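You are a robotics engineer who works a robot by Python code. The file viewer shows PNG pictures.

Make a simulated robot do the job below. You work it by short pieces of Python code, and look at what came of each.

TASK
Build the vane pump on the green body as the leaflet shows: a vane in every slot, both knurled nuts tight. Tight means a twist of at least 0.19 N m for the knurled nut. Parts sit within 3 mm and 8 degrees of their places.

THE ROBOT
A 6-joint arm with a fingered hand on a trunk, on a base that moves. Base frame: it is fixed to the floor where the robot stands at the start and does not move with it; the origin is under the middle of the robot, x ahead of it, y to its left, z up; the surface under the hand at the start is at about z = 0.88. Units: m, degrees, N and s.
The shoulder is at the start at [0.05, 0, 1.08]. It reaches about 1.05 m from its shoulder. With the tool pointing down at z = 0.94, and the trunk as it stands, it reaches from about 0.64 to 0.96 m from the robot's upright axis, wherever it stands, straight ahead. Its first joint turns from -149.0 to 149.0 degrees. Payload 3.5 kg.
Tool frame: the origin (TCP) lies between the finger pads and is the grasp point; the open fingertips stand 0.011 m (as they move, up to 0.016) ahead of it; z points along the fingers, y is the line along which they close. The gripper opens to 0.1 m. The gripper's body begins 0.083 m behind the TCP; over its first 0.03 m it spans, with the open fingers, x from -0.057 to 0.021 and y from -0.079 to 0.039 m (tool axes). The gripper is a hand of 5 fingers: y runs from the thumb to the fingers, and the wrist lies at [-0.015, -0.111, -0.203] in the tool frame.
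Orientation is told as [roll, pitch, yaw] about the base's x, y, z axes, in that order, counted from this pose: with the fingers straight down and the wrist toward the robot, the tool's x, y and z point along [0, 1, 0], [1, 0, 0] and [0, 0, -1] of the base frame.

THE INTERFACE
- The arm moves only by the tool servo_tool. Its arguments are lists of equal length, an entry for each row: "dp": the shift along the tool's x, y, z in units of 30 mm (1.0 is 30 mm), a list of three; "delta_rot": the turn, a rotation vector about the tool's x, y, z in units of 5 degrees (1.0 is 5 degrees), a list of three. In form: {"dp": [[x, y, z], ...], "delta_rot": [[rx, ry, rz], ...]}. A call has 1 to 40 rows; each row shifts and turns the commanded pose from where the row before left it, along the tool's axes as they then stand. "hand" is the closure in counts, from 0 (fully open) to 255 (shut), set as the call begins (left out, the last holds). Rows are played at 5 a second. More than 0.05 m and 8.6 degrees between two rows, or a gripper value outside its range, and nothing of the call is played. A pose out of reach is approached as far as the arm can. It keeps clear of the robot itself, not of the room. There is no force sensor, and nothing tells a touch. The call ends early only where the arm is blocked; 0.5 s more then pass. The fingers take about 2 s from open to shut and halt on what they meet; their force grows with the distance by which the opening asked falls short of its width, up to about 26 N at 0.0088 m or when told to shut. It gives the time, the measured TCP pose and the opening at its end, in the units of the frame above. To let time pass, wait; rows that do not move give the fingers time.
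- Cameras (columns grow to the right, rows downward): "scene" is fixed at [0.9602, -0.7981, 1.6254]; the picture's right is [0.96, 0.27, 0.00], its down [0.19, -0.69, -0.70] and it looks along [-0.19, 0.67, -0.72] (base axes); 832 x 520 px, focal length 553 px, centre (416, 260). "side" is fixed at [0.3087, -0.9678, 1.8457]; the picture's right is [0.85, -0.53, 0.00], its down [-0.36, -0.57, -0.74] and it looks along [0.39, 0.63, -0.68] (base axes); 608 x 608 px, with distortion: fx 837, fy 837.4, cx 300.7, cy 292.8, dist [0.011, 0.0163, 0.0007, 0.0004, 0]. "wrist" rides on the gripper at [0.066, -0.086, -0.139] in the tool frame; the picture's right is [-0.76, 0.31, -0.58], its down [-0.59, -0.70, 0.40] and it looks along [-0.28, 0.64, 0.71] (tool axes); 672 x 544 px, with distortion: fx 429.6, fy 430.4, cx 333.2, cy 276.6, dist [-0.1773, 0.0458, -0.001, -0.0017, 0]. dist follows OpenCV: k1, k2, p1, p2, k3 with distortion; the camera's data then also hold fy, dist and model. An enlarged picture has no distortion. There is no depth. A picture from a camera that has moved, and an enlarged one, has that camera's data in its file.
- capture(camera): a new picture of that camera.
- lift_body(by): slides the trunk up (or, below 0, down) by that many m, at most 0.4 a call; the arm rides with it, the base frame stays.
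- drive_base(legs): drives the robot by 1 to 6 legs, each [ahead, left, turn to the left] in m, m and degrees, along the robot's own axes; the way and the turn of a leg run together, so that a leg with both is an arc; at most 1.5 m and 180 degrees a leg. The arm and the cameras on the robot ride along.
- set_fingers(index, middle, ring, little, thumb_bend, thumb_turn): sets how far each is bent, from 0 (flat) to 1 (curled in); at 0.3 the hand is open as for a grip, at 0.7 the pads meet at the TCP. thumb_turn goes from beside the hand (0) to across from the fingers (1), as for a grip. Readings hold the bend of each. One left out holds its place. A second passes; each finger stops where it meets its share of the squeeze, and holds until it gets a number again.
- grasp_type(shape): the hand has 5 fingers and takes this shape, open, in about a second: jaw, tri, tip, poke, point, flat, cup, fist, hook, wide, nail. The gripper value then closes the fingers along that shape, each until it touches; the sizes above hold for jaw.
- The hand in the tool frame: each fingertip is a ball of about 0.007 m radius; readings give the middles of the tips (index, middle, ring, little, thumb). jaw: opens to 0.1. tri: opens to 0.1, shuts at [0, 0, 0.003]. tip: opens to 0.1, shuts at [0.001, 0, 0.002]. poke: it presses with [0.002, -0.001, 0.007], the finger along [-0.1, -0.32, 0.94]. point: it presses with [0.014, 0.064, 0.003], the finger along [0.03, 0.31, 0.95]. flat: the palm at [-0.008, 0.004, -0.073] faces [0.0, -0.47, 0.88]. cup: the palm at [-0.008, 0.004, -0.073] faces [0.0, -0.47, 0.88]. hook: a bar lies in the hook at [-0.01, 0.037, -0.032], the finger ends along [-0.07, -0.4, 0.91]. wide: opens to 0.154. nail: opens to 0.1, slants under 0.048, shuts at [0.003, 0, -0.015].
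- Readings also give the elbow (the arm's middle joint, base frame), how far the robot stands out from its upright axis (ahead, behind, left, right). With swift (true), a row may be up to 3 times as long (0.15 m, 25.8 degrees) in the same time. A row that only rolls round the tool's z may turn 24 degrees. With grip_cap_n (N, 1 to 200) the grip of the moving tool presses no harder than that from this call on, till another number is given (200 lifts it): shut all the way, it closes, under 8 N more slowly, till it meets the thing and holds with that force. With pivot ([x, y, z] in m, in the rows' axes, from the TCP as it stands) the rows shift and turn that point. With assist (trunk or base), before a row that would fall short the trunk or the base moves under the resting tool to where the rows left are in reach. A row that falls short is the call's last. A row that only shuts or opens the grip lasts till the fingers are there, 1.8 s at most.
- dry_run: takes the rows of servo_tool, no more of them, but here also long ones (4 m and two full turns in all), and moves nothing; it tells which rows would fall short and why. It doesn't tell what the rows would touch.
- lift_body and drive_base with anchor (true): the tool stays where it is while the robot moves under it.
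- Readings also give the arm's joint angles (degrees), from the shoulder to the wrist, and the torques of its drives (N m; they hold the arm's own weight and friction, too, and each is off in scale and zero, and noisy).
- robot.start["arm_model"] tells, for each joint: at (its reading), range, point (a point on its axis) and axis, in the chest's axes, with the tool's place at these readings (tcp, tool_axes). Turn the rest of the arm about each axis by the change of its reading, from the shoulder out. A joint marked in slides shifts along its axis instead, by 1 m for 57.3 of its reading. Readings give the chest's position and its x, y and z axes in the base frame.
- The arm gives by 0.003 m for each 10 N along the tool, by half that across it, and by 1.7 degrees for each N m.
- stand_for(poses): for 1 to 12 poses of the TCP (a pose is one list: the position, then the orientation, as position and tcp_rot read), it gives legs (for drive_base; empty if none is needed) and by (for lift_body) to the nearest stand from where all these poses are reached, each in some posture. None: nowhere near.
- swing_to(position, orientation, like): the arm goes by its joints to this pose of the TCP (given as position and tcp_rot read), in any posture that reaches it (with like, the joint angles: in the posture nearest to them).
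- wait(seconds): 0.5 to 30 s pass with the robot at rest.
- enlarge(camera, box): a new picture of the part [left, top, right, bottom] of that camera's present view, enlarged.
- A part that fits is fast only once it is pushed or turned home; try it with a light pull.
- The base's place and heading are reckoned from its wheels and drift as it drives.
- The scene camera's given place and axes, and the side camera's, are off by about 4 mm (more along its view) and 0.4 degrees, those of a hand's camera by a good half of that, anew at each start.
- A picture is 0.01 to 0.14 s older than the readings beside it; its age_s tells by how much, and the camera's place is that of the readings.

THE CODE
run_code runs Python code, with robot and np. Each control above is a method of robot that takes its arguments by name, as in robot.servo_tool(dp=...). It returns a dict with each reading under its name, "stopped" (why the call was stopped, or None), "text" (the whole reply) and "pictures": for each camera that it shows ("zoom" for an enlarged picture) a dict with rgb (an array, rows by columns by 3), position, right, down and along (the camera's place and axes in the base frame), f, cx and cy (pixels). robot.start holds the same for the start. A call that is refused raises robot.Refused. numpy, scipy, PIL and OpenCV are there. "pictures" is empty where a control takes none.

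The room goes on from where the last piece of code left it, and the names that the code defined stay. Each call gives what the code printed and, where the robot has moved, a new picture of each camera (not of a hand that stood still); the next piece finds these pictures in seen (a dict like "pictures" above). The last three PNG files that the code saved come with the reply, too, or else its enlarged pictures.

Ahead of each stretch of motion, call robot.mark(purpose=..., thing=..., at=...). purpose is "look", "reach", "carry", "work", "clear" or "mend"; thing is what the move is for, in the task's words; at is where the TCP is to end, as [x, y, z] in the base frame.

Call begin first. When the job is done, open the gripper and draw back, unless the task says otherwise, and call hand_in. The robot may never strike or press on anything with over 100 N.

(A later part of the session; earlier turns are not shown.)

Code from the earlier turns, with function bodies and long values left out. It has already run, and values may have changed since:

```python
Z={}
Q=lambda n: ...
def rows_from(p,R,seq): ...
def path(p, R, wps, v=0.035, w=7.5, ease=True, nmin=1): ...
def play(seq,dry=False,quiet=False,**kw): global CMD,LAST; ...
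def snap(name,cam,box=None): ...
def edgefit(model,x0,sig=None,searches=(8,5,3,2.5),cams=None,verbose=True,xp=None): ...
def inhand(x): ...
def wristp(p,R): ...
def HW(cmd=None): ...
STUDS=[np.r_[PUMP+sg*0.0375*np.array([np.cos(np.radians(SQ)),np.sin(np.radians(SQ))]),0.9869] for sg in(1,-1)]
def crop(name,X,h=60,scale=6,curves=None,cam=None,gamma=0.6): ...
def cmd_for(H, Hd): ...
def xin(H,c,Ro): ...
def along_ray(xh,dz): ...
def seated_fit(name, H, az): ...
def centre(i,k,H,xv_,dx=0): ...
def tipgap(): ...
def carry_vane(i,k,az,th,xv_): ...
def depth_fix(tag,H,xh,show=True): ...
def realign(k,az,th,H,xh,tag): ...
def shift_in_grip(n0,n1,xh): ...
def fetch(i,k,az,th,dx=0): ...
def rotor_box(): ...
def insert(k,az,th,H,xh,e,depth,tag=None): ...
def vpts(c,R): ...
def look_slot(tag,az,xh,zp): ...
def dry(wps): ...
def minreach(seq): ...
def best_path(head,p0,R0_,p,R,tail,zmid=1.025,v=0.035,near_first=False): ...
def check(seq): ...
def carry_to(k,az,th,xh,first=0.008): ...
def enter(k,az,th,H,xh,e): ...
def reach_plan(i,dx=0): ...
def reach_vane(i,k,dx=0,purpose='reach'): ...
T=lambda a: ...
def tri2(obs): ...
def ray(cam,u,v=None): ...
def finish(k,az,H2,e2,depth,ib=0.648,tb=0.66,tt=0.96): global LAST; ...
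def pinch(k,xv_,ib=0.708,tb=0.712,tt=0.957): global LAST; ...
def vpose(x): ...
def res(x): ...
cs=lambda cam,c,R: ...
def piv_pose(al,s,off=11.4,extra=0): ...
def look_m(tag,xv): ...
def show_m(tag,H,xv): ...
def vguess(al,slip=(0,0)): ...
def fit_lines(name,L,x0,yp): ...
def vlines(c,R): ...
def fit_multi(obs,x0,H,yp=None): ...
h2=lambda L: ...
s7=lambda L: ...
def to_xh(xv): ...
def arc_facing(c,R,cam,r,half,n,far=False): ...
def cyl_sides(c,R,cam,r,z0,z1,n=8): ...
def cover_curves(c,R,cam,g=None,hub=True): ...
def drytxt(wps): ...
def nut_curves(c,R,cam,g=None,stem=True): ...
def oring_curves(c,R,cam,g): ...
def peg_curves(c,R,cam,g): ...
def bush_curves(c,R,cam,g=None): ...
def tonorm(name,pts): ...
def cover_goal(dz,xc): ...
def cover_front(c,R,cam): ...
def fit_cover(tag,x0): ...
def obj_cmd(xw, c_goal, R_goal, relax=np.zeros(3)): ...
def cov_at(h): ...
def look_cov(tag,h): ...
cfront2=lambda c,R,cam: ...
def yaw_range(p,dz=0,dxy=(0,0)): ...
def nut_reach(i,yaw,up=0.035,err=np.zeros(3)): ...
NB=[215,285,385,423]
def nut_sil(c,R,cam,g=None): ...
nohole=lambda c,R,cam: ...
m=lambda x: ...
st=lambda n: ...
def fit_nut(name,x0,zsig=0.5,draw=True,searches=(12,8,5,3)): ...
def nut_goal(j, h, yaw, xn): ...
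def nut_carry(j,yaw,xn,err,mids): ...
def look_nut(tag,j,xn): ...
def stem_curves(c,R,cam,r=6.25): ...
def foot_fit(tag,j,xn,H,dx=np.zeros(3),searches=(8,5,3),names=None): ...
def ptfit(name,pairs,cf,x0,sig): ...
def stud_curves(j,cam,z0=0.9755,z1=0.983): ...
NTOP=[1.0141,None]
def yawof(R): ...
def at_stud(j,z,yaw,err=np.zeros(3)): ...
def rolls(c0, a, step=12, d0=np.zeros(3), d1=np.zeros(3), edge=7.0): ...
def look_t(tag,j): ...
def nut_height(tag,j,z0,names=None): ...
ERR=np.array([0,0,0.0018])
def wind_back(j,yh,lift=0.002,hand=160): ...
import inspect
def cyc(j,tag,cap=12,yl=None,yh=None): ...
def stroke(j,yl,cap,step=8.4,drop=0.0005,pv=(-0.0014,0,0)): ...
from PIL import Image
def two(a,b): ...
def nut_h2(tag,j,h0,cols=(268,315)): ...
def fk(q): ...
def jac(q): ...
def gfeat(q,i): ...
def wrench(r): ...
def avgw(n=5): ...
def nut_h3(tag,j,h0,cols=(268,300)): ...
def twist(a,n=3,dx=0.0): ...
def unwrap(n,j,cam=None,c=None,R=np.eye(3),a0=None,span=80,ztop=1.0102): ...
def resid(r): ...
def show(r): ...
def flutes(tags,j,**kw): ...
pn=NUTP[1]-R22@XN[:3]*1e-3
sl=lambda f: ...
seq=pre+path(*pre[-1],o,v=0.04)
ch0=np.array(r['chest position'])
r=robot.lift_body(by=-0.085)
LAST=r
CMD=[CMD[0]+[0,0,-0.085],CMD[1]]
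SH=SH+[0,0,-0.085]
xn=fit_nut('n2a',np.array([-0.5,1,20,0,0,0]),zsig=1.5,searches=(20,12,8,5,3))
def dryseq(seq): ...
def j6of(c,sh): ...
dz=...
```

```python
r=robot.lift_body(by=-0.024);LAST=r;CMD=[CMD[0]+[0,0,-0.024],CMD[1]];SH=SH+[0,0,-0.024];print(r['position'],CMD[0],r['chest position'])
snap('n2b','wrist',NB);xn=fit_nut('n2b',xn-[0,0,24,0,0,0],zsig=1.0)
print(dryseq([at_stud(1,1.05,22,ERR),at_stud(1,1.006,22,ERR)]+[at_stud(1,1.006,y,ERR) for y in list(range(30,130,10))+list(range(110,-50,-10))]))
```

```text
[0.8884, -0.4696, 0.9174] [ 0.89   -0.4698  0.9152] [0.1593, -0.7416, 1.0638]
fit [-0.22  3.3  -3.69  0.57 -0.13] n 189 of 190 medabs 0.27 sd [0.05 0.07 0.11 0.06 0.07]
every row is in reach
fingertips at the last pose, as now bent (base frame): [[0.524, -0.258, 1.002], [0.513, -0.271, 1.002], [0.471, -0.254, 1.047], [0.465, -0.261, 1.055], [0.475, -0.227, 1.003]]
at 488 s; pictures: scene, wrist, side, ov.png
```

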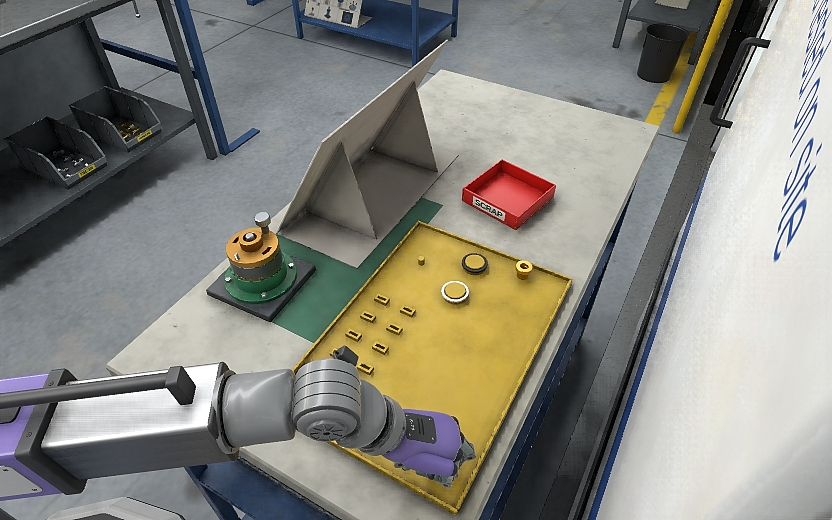

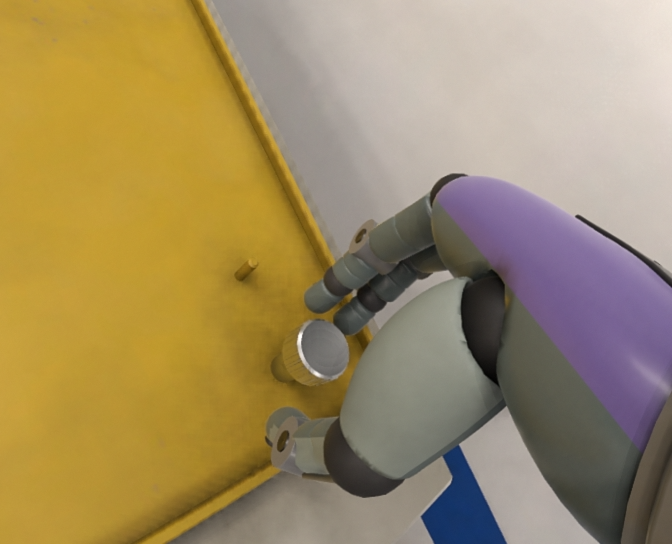

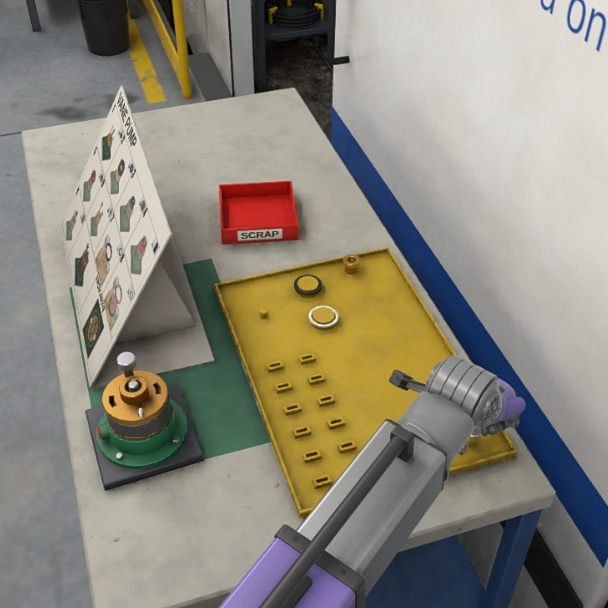

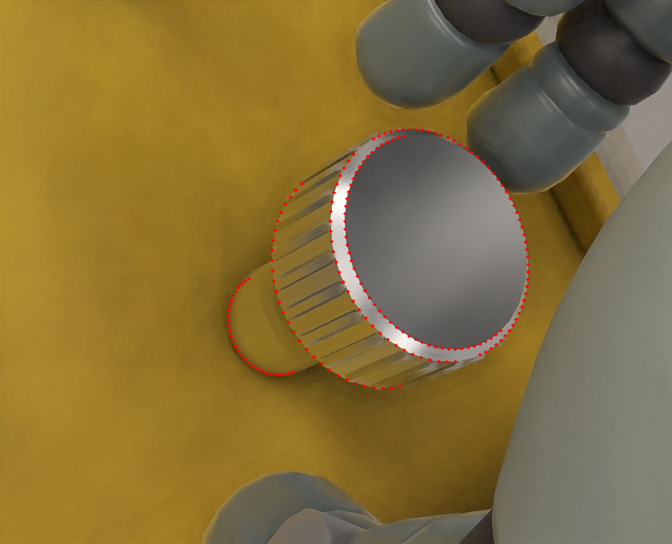

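```python
d=(xn[:3]-np.array([0.2,0,-3.4]))*1e-3;c1=(CMD[0]+CMD[1]@d,CMD[1])
r=play([c1,c1]);r=play([c1]*6,hand=255,grip_cap_n=7);print(r['fingertips'],r['bend'])
snap('n2c','wrist',NB);xn=fit_nut('n2c',np.array([0.2,0,-3.4,0.5,0,0]),zsig=0.7,searches=(8,5,3))
```

```text
t 488.6 pos [ 0.8913 -0.4681  0.9161] rot [0.1, 0.0, 21.4] err mm [-2.   0.8  0.6] deg [-0.06 -0.07 -0.32] w 0.0442 stop None
t 491.2 pos [ 0.8912 -0.4682  0.9159] rot [0.1, 0.0, 21.4] err mm [-2.1  0.7  0.4] deg [-0.06 -0.07 -0.32] w 0.0186 stop None
[[0.0093, 0.0162, 0.0038], [-0.0092, 0.0142, 0.004], [-0.0229, -0.0193, -0.0511], [-0.0324, -0.0163, -0.0583], [-0.0002, -0.0178, 0.0028]] [0.63, 0.65, 1.0, 1.0, 0.62, 1.0]
fit [ 1.36 -1.23 -4.43 -1.63 -1.62] n 175 of 190 medabs 0.43 sd [0.06 0.08 0.13 0.07 0.08]
at 491 s; pictures: scene, wrist, side, ov.png
```

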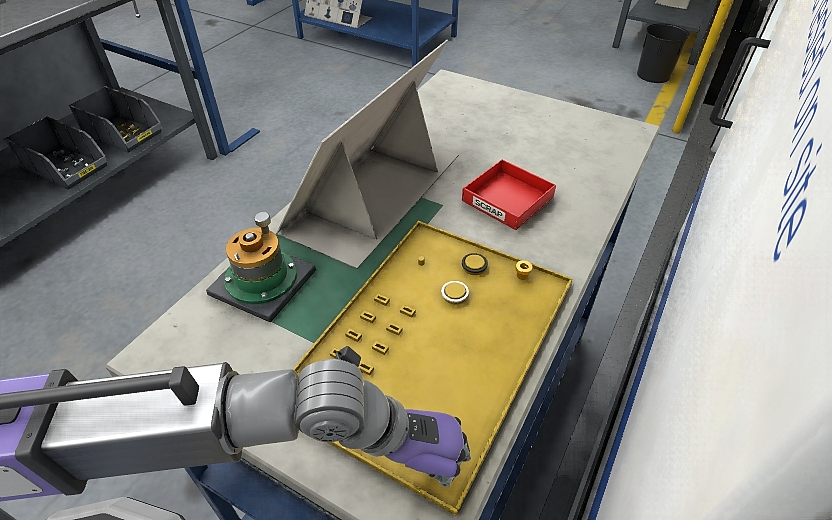

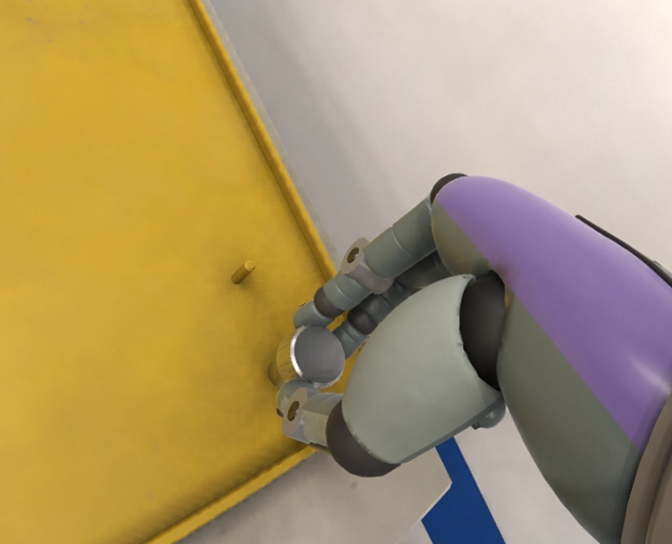

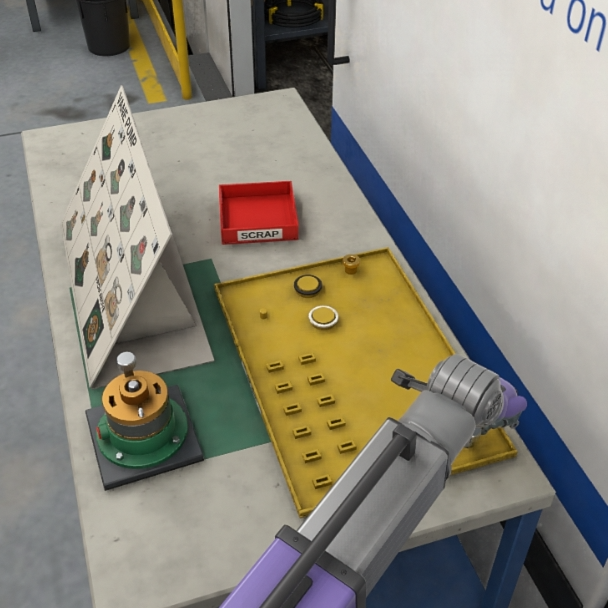

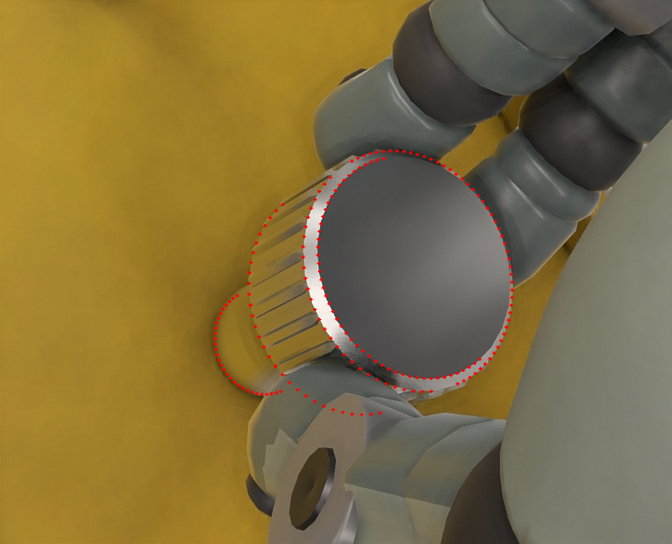

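```python
seq,p=nut_carry(1,22,np.r_[xn[:3],0.5*xn[3],0.5*xn[4],0],ERR,[((0.70,-0.37,1.042),.5),((0.545,-0.278,1.046),.95)])
robot.mark(purpose='carry',thing='second knurled nut',at=[float(v) for v in p])
r=play(seq); print(r['fingertips']); xn=look_nut('n2d',1,xn)
Image.fromarray(Z['n2dsc']['rgb']).save('d1.png');Image.fromarray(Z['n2dsd']['rgb']).save('d2.png')
```

```text
20 (np.float64(0.10590914310111385), (18, 5)) 0.5069372149520328
t 496.2 pos [ 0.4987 -0.2475  1.02  ] rot [1.1, 0.8, 21.7] err mm [-1.3  0.5  0.8] deg [ 0.13 -0.02 -0.03] w 0.0166 stop None
[[0.0076, 0.0166, 0.0041], [-0.0098, 0.0132, 0.0039], [-0.0228, -0.0181, -0.0533], [-0.0326, -0.017, -0.0614], [-0.0002, -0.0178, 0.0028]]
fit [ 1.39 -1.32 -4.14  0.   -0.29] n 171 of 190 medabs 0.38 sd [0.05 0.07 0.12 0.07 0.09]
at 496 s; pictures: scene, wrist, side, ov.png, d1.png, d2.png
```

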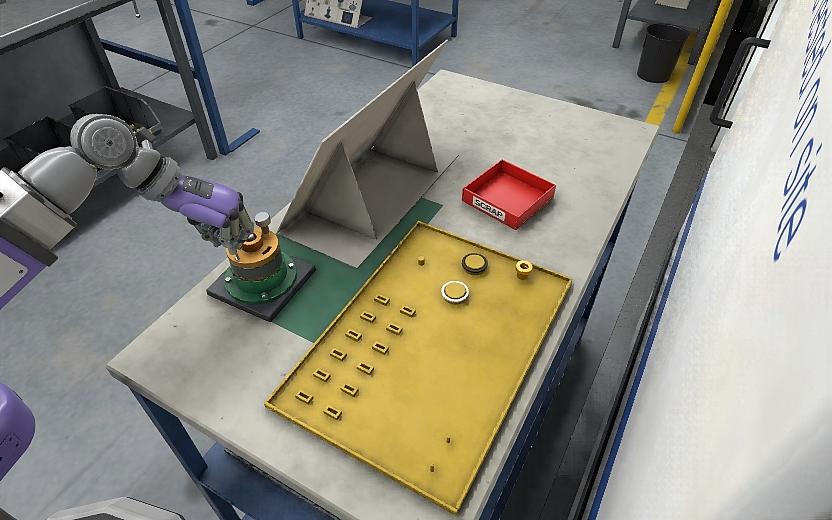

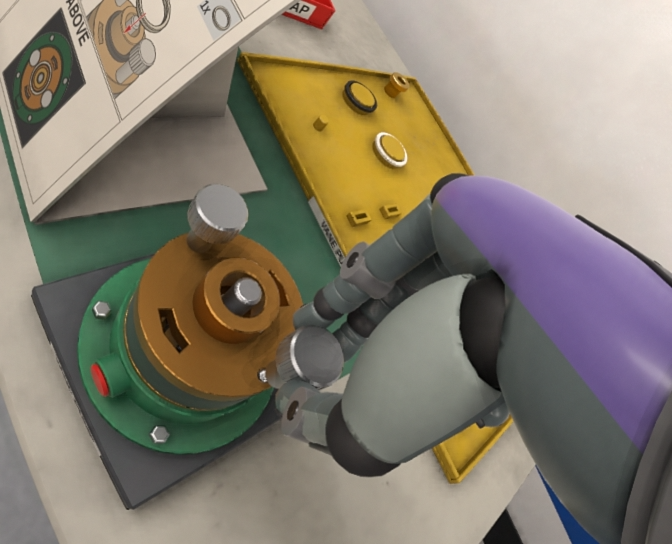

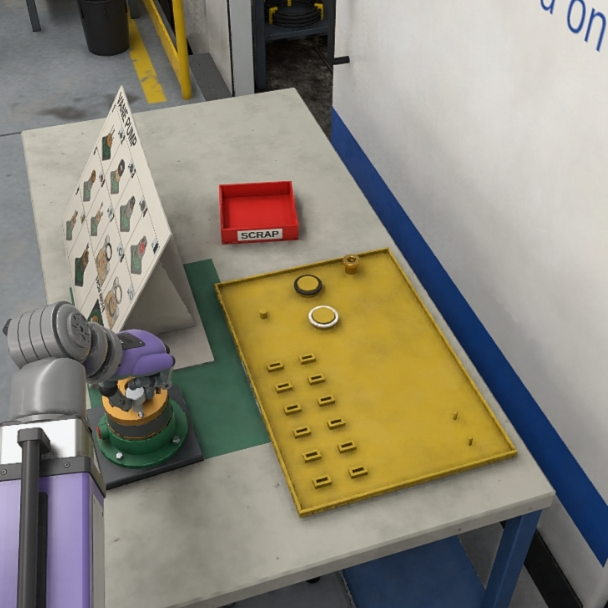

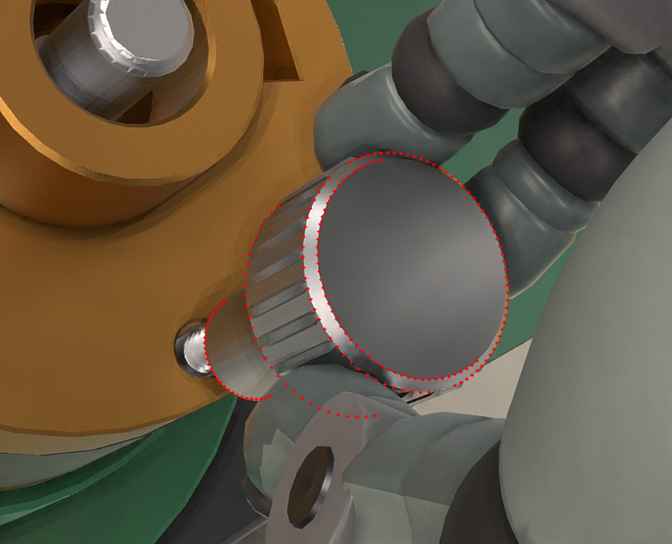

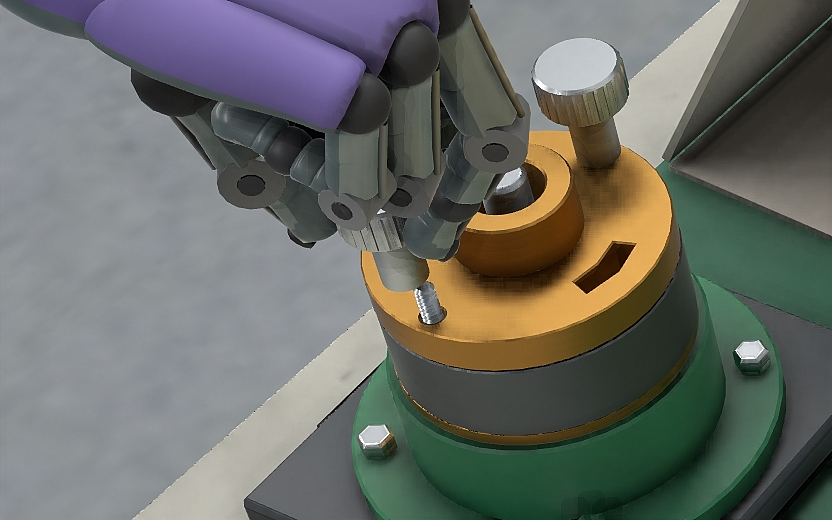

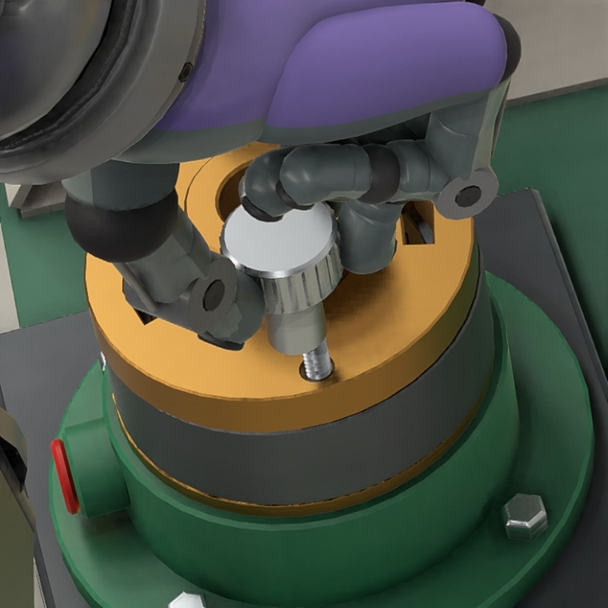

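```python
H=HW();H=(H[0]+ERR,H[1])
H,f=foot_fit('n2d',1,xn,H,dx=np.array([-3,0,0.]),searches=(12,8,5,3))
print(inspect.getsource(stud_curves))
cams={n:Q(n) for n in['n2dsc','n2dsd']}
c_,R_=inhand(xn);cw,Rw=H[0]+H[1]@c_,H[1]@R_
Image.fromarray(np.hstack([crop(n,STUDS[1]+[0,0,0.006],80,5,nut_curves(cw,Rw,cams[n])+stud_curves(STUDS[1],cams[n])) for n in cams])).save('c.png')
```

```text
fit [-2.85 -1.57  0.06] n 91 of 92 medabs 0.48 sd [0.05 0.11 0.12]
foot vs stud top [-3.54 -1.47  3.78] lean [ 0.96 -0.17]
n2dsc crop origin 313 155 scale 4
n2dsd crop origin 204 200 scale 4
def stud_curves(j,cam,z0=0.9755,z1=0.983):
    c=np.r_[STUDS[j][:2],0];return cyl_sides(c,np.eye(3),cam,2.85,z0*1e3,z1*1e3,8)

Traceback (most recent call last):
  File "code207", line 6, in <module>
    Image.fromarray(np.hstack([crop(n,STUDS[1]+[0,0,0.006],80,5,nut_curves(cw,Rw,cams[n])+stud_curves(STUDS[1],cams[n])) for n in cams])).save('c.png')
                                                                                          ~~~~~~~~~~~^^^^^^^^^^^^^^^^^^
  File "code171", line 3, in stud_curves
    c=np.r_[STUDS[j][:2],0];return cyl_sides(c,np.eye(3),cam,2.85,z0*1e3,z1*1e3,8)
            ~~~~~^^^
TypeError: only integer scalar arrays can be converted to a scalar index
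at 496 s; pictures: c.png
```

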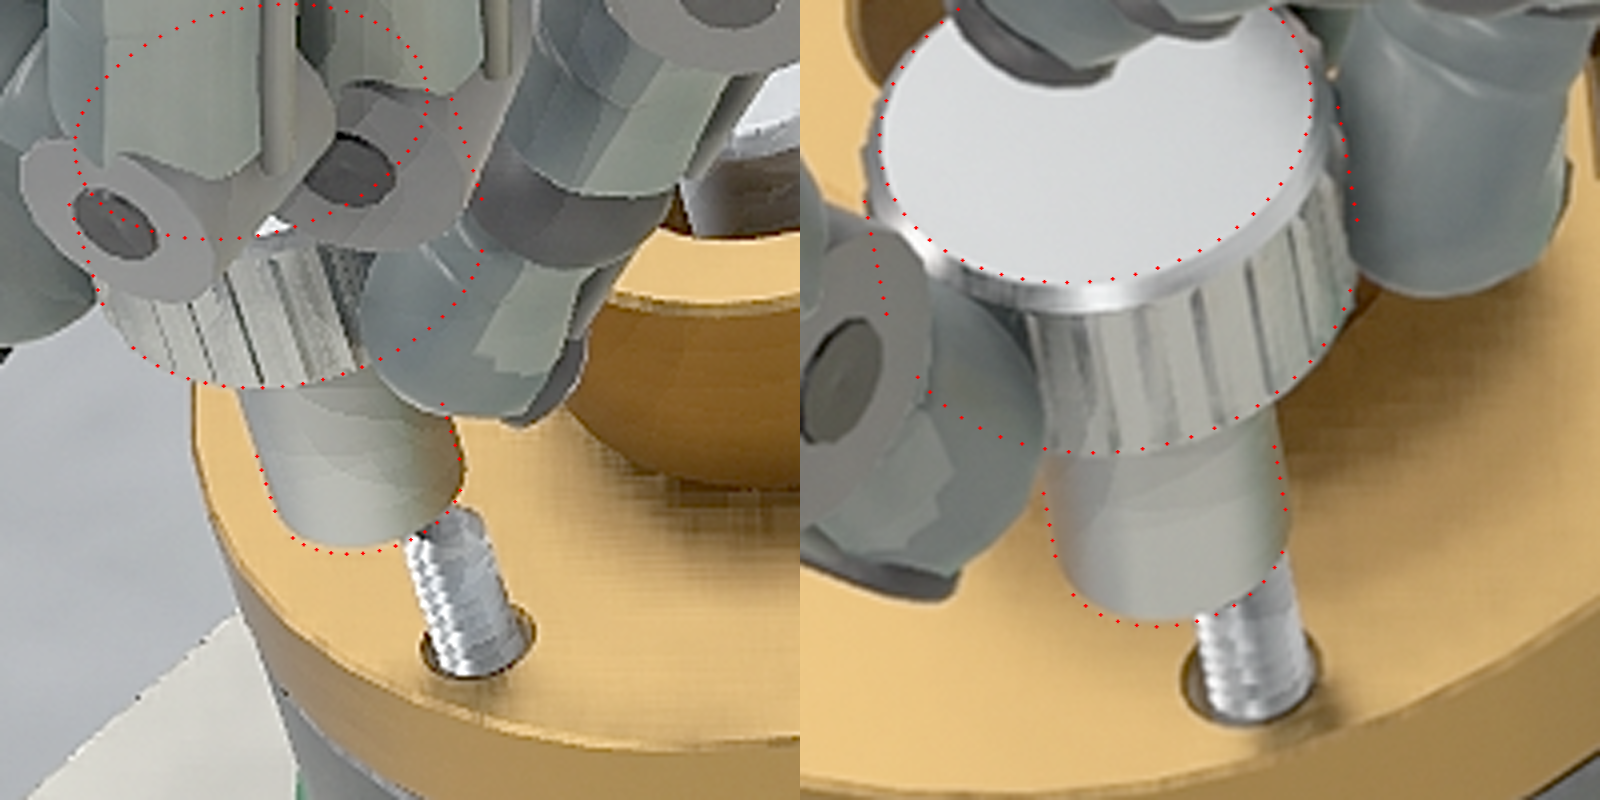

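```python
m=lambda x:[(n,cv) for n in cams for cv in cyl_sides(np.r_[STUDS[1][:2]+x*1e-3,0],np.eye(3),cams[n],2.85,975.5,983,10)]
ds=edgefit(m,[0,0],sig=[1,1],cams=cams,searches=(4,3))
Hd=nut_goal(1,0.002,22,xn);c1=cmd_for(H,Hd);print((c1[0]-CMD[0])*1e3)
seq=path(CMD[0],CMD[1],[c1],v=0.003,ease=False);seq+=[seq[-1]];check(seq);r=play(seq)
xn=look_nut('n2e',1,xn);H,f=foot_fit('n2e',1,xn,Hd,searches=(10,8,5,3))
```

```text
fit [ 0.1  -0.05] n 39 of 40 medabs 0.17 sd [0.05 0.09]
[ 3.0295  1.5494 -1.7392]
t 496.9 pos [ 0.5015 -0.2448  1.0201] rot [0.4, 0.0, 21.8] err mm [-1.5  1.7  2.6] deg [-0.05 -0.07  0.07] w 0.0166 stop None
fit [ 1.39 -1.33 -4.14  0.03 -0.28] n 169 of 190 medabs 0.41 sd [0.05 0.07 0.13 0.08 0.1 ]
fit [0.97 1.28 0.31] n 90 of 92 medabs 0.50 sd [0.06 0.11 0.12]
foot vs stud top [0.95 1.29 2.31] lean [ 0.03 -0.  ]
n2esc crop origin 313 155 scale 4
n2esd crop origin 204 200 scale 4
at 497 s; pictures: scene, wrist, side, ov.png, c.png
```

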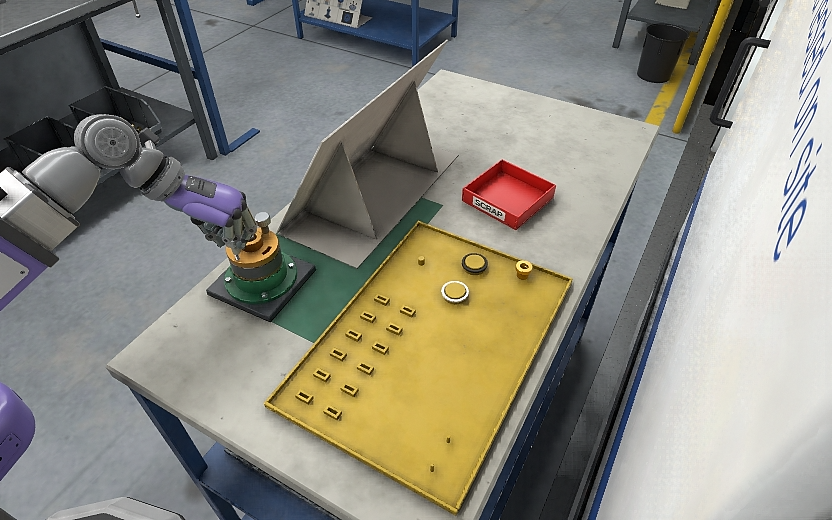

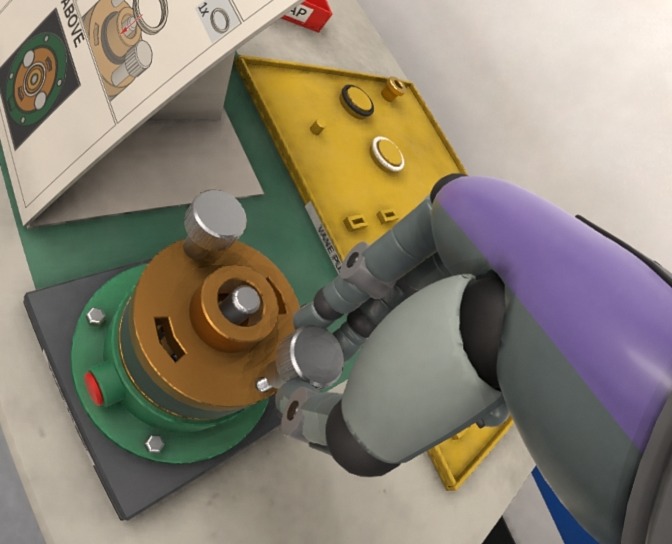

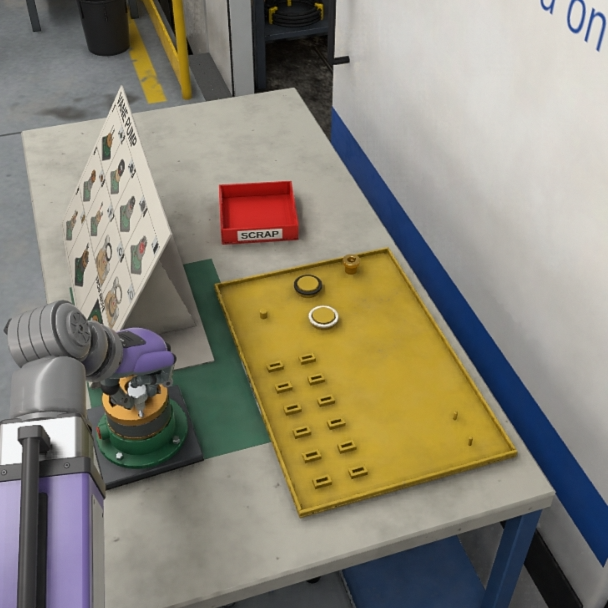

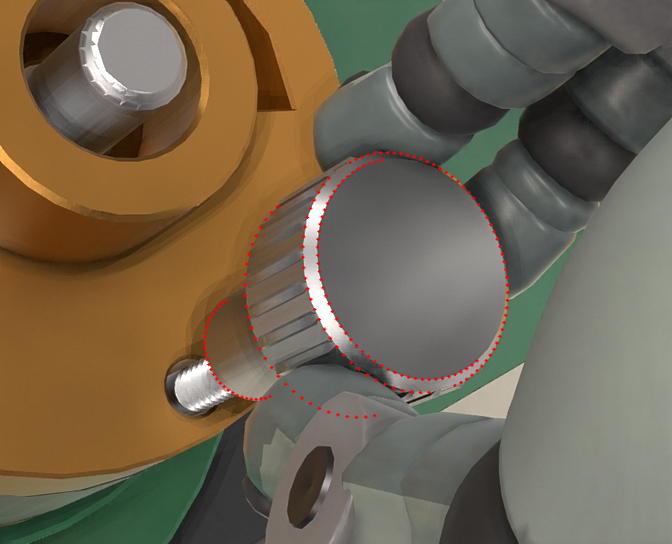

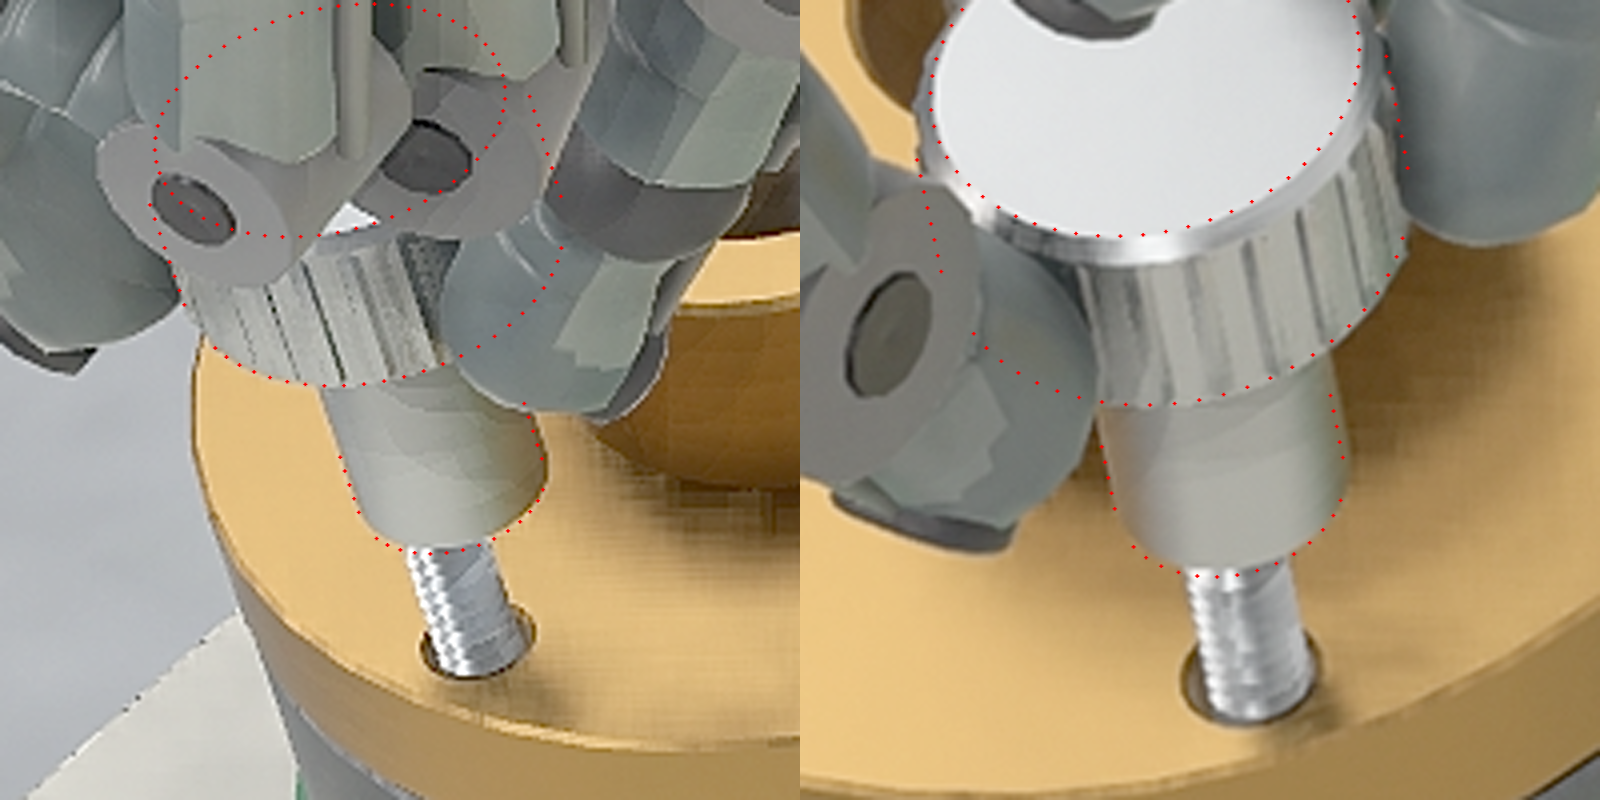

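```python
c1=(CMD[0]+np.array([-0.6,-0.85,-1.2])*1e-3,CMD[1]);r=play([c1,c1])
xn=look_nut('n2f',1,xn);H,f=foot_fit('n2f',1,xn,nut_goal(1,0.001,22,xn),searches=(8,5,3))
```

```text
t 497.4 pos [ 0.502  -0.2461  1.018 ] rot [0.5, 0.1, 21.7] err mm [-0.4  1.2  1.7] deg [ 0.    0.06 -0.03] w 0.0165 stop None
fit [ 1.29 -1.4  -4.08 -0.13 -0.27] n 174 of 190 medabs 0.40 sd [0.05 0.07 0.12 0.08 0.1 ]
fit [ 0.45 -0.3   0.23] n 90 of 92 medabs 0.58 sd [0.06 0.11 0.12]
foot vs stud top [ 0.45 -0.3   1.23] lean [ 0. -0.]
n2fsc crop origin 313 155 scale 4
n2fsd crop origin 204 200 scale 4
at 497 s; pictures: scene, wrist, side, ov.png, c.png
```

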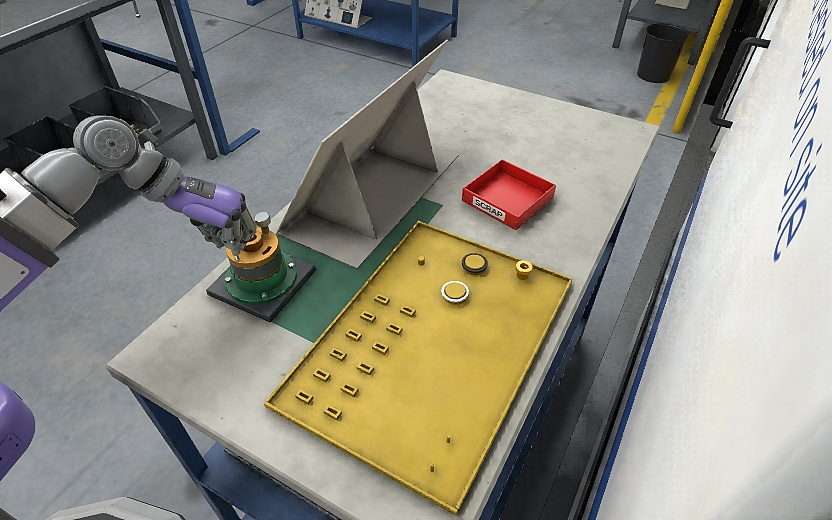

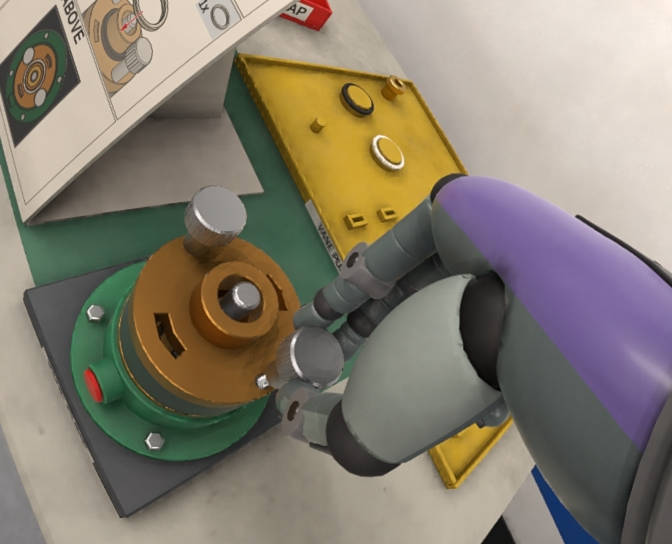

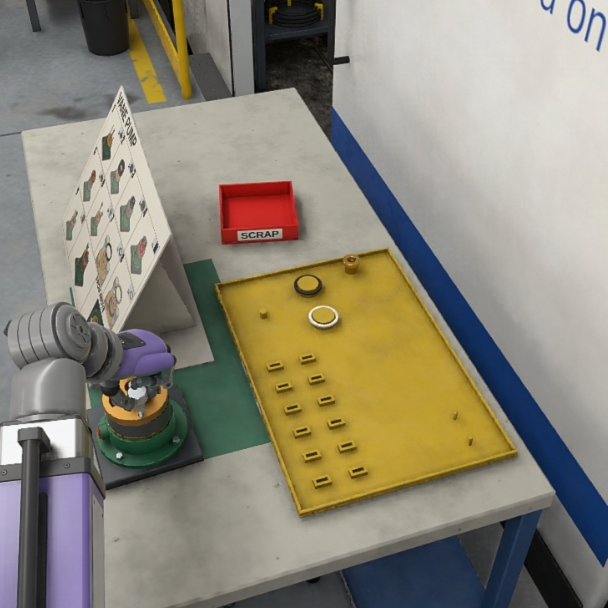

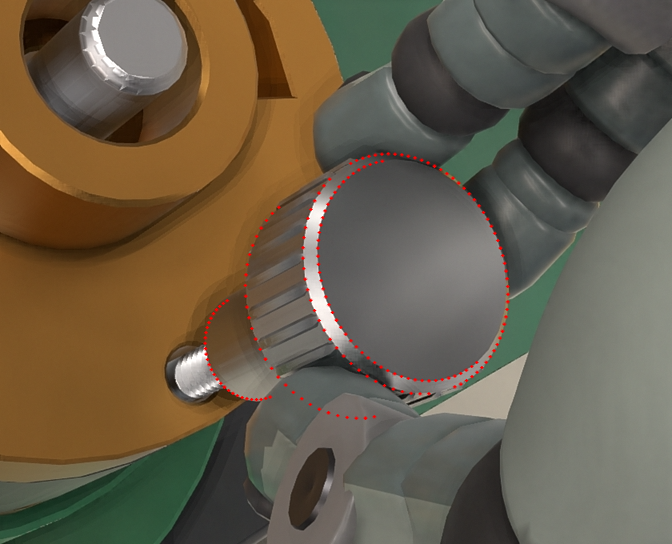

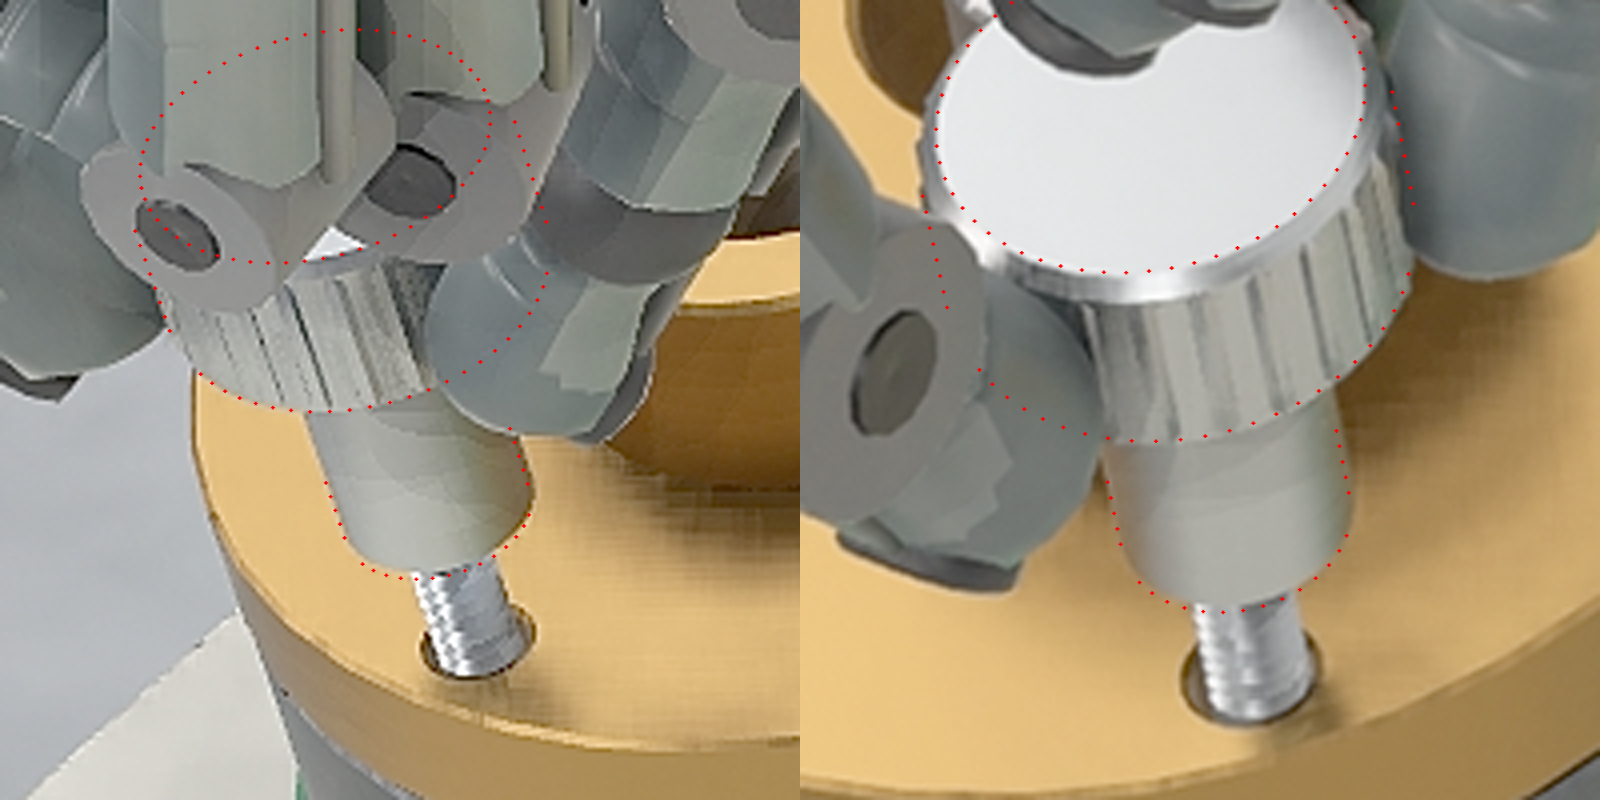

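```python
c1=(CMD[0]+np.array([-0.3,0.2,-3.8])*1e-3,CMD[1]);seq=path(CMD[0],CMD[1],[c1],v=0.0014,ease=False);r=play(seq)
xn2=look_nut('n2g',1,xn);H,f=foot_fit('n2g',1,xn2,nut_goal(1,-0.0026,22,xn2),searches=(8,5,3))
if f[2]<-1.5 and abs(xn2[2]-xn[2])<0.8 and np.abs(xn2[3:5]).max()<3:
    c1=(CMD[0]+np.array([0,0,-(8.0+f[2])-0.6])*1e-3,CMD[1]);seq=path(CMD[0],CMD[1],[c1],v=0.0016,ease=False);r=play(seq)
    xn2=look_nut('n2h',1,xn2);H,f=foot_fit('n2h',1,xn2,nut_goal(1,-0.008,22,xn2),searches=(8,5,3));show(r)
```

```text
t 498.2 pos [ 0.502  -0.2452  1.0139] rot [0.5, 0.1, 21.7] err mm [-0.1  1.9  1.4] deg [ 0.    0.06 -0.03] w 0.0165 stop None
fit [ 1.06 -1.44 -4.19  0.74  0.56] n 171 of 190 medabs 0.34 sd [0.05 0.07 0.12 0.07 0.09]
fit [0.46 0.03 0.49] n 90 of 92 medabs 0.63 sd [0.06 0.11 0.13]
foot vs stud top [ 0.46  0.03 -2.11] lean [-0. -0.]
n2gsc crop origin 313 155 scale 4
n2gsd crop origin 204 200 scale 4
t 499.5 pos [ 0.5004 -0.2465  1.009 ] rot [0.5, 0.1, 21.7] err mm [-1.7  0.6  3. ] deg [ 0.    0.06 -0.03] w 0.0162 stop None
fit [ 1.08 -1.35 -4.33  0.56 -0.31] n 170 of 190 medabs 0.36 sd [0.05 0.07 0.12 0.07 0.09]
fit [-0.09 -0.16 -0.08] n 91 of 92 medabs 0.64 sd [0.06 0.11 0.13]
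foot vs stud top [-0.09 -0.16 -8.08] lean [-0.  0.]
n2hsc crop origin 313 155 scale 4
n2hsd crop origin 204 200 scale 4
499.5 res [-0.6  -3.2  -0.43  0.19 -0.11  0.1 ] F [1.  0.9 5.2] M [-0.09 -0.    0.11] [ 8.5 14.6  4.4] [-9.8 13.2  3.9] [  0.  -18.3   2.7]
at 500 s; pictures: scene, wrist, side, ov.png, c.png
```

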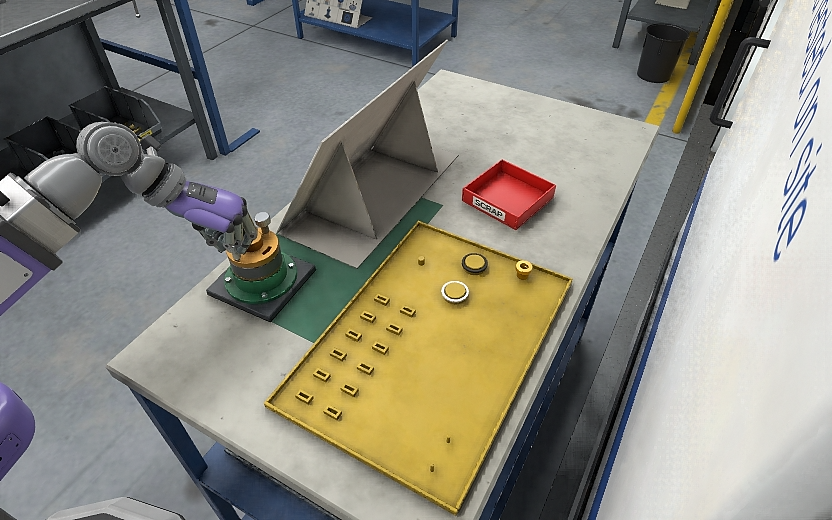

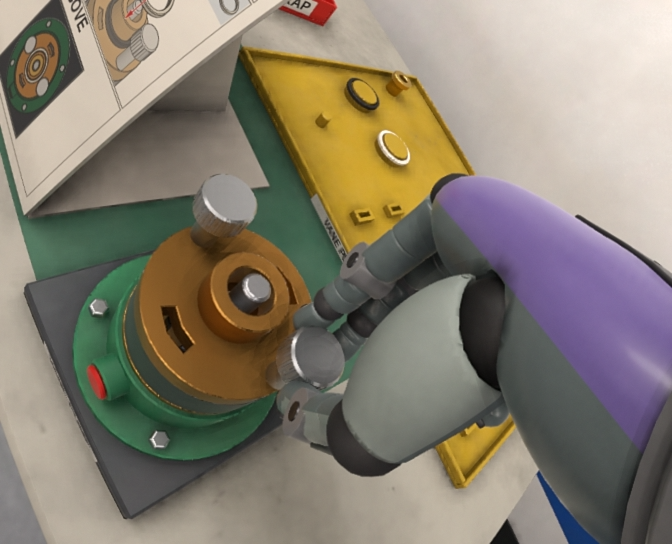

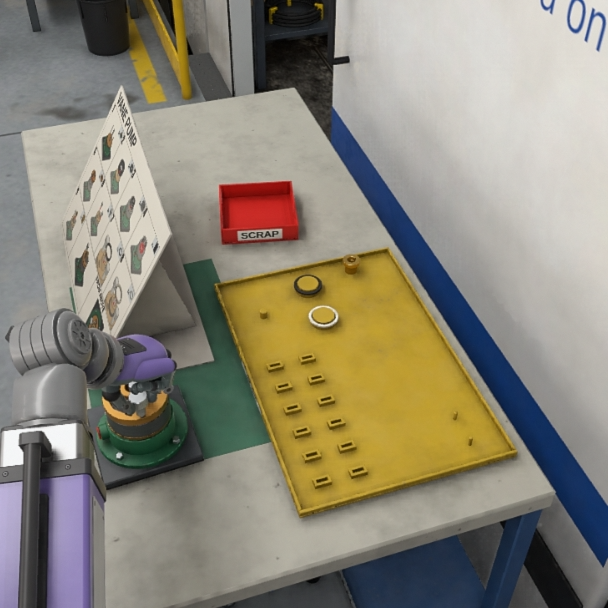

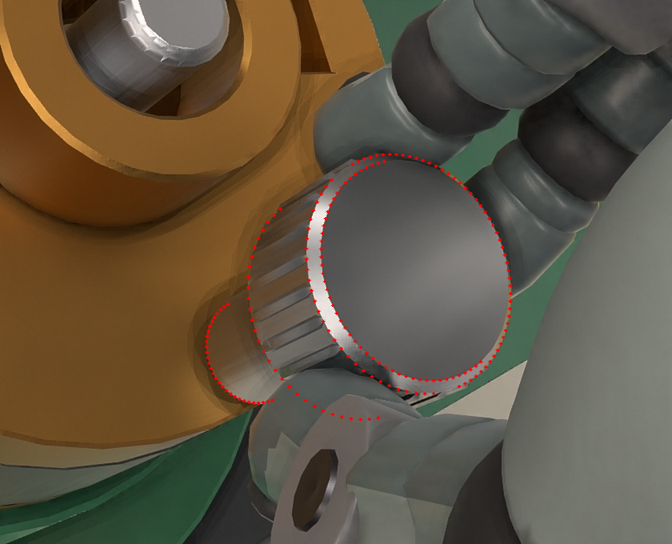

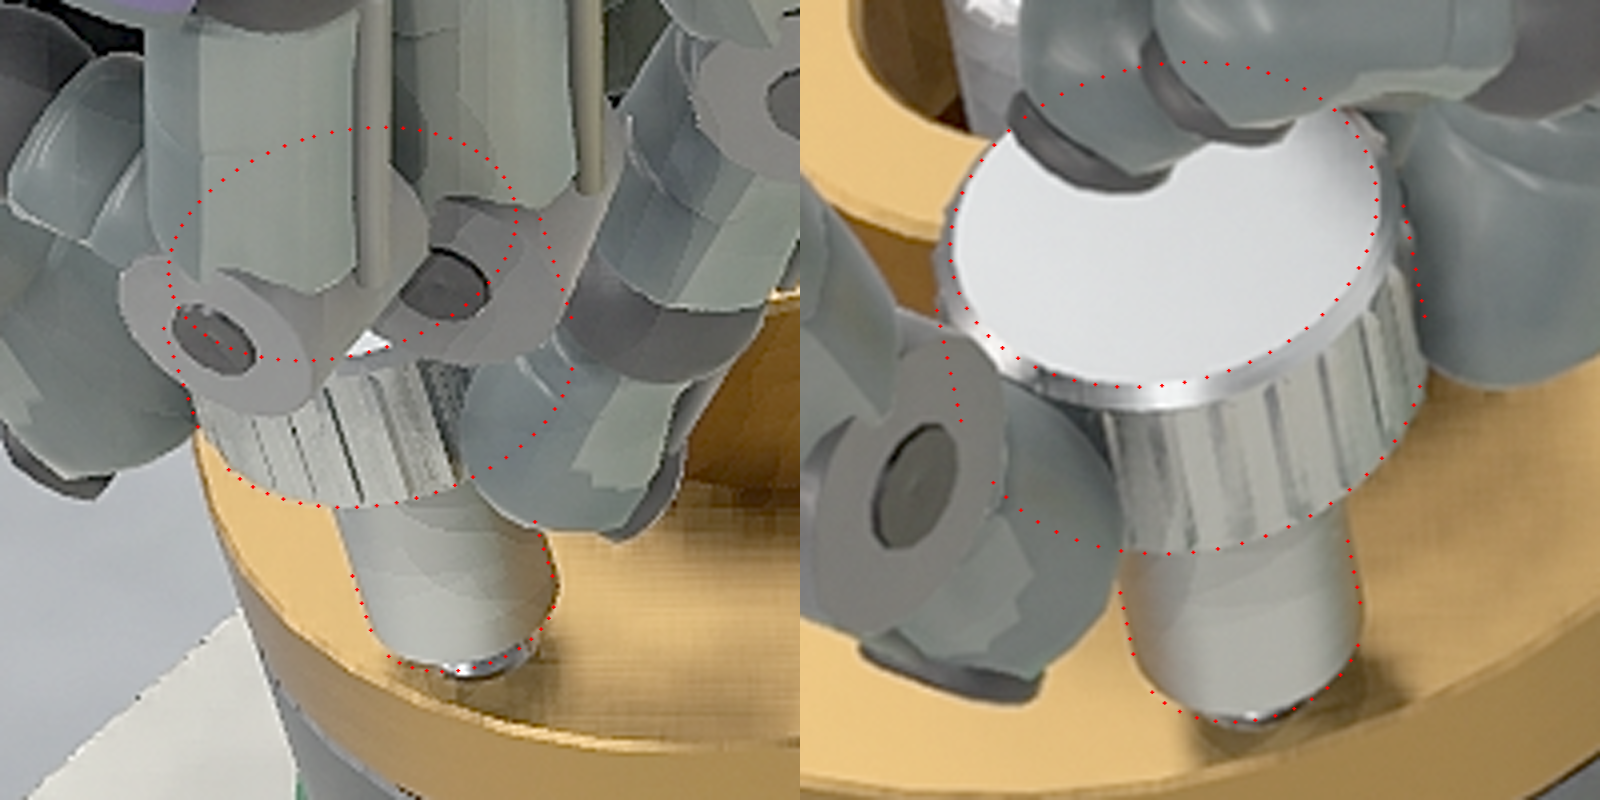

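```python
print('hand err',(H[0]-HW()[0])*1e3)
for yh in(124,128):
    print(yh,dryseq([at_stud(1,1.008,y,ERR) for y in list(range(30,yh,15))+[yh]])[:150])
print(dryseq([at_stud(1,1.008,y,ERR) for y in [0,-20,-38,-42]])[:150])
robot.mark(purpose='work',thing='second knurled nut',at=[float(v) for v in np.r_[STUDS[1][:2],1.010]])
r=stroke(1,-38,7,drop=0.0,pv=(0.0011,-0.00135,0));show(r);look_t('w1',1)
NTOP[1]=1.0140
```

```text
hand err [-2.0971 -0.7592  3.0953]
124 would fall short: row 8 (row 8: the arm would meet the robot's body; short by 0.001 m and 6.0 degrees; the last pose is in reach with the trunk moved 
128 would fall short: row 8 (row 8: the arm would meet the robot's body; short by 0.001 m and 10.0 degrees; the last pose is in reach with the trunk moved
every row is in reach
fingertips at the last pose, as now bent (base frame): [[0.514, -0.251, 1.004], [0.501, -0.262, 1.004], [0.469, -0.251, 1.062], 
t 501.8 pos [ 0.4989 -0.2474  1.0087] rot [0.5, 0.4, -38.2] err mm [-1.9  0.9  2.7] deg [ 0.21 -0.21  0.07] w 0.017 stop None
[[0.0087, 0.0154, 0.0038], [-0.0098, 0.0132, 0.0039]] [0.0006, -0.0198, 0.0034] [0.18, 16.41, -1.42, 5.02, -1.03, 0.03, 0.02]
501.8 res [ 0.23 -0.49 -1.11 -0.33 -0.03  0.  ] F [-0.4  1.4  0.5] M [-0.05  0.06 -0.06] [ 8.7 15.4  3.8] [-9.8 13.2  3.9] [  0.6 -19.8   3.4]
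at 502 s; pictures: scene, wrist, side, 956_zoom.png, 957_zoom.png, 958_zoom.png
```

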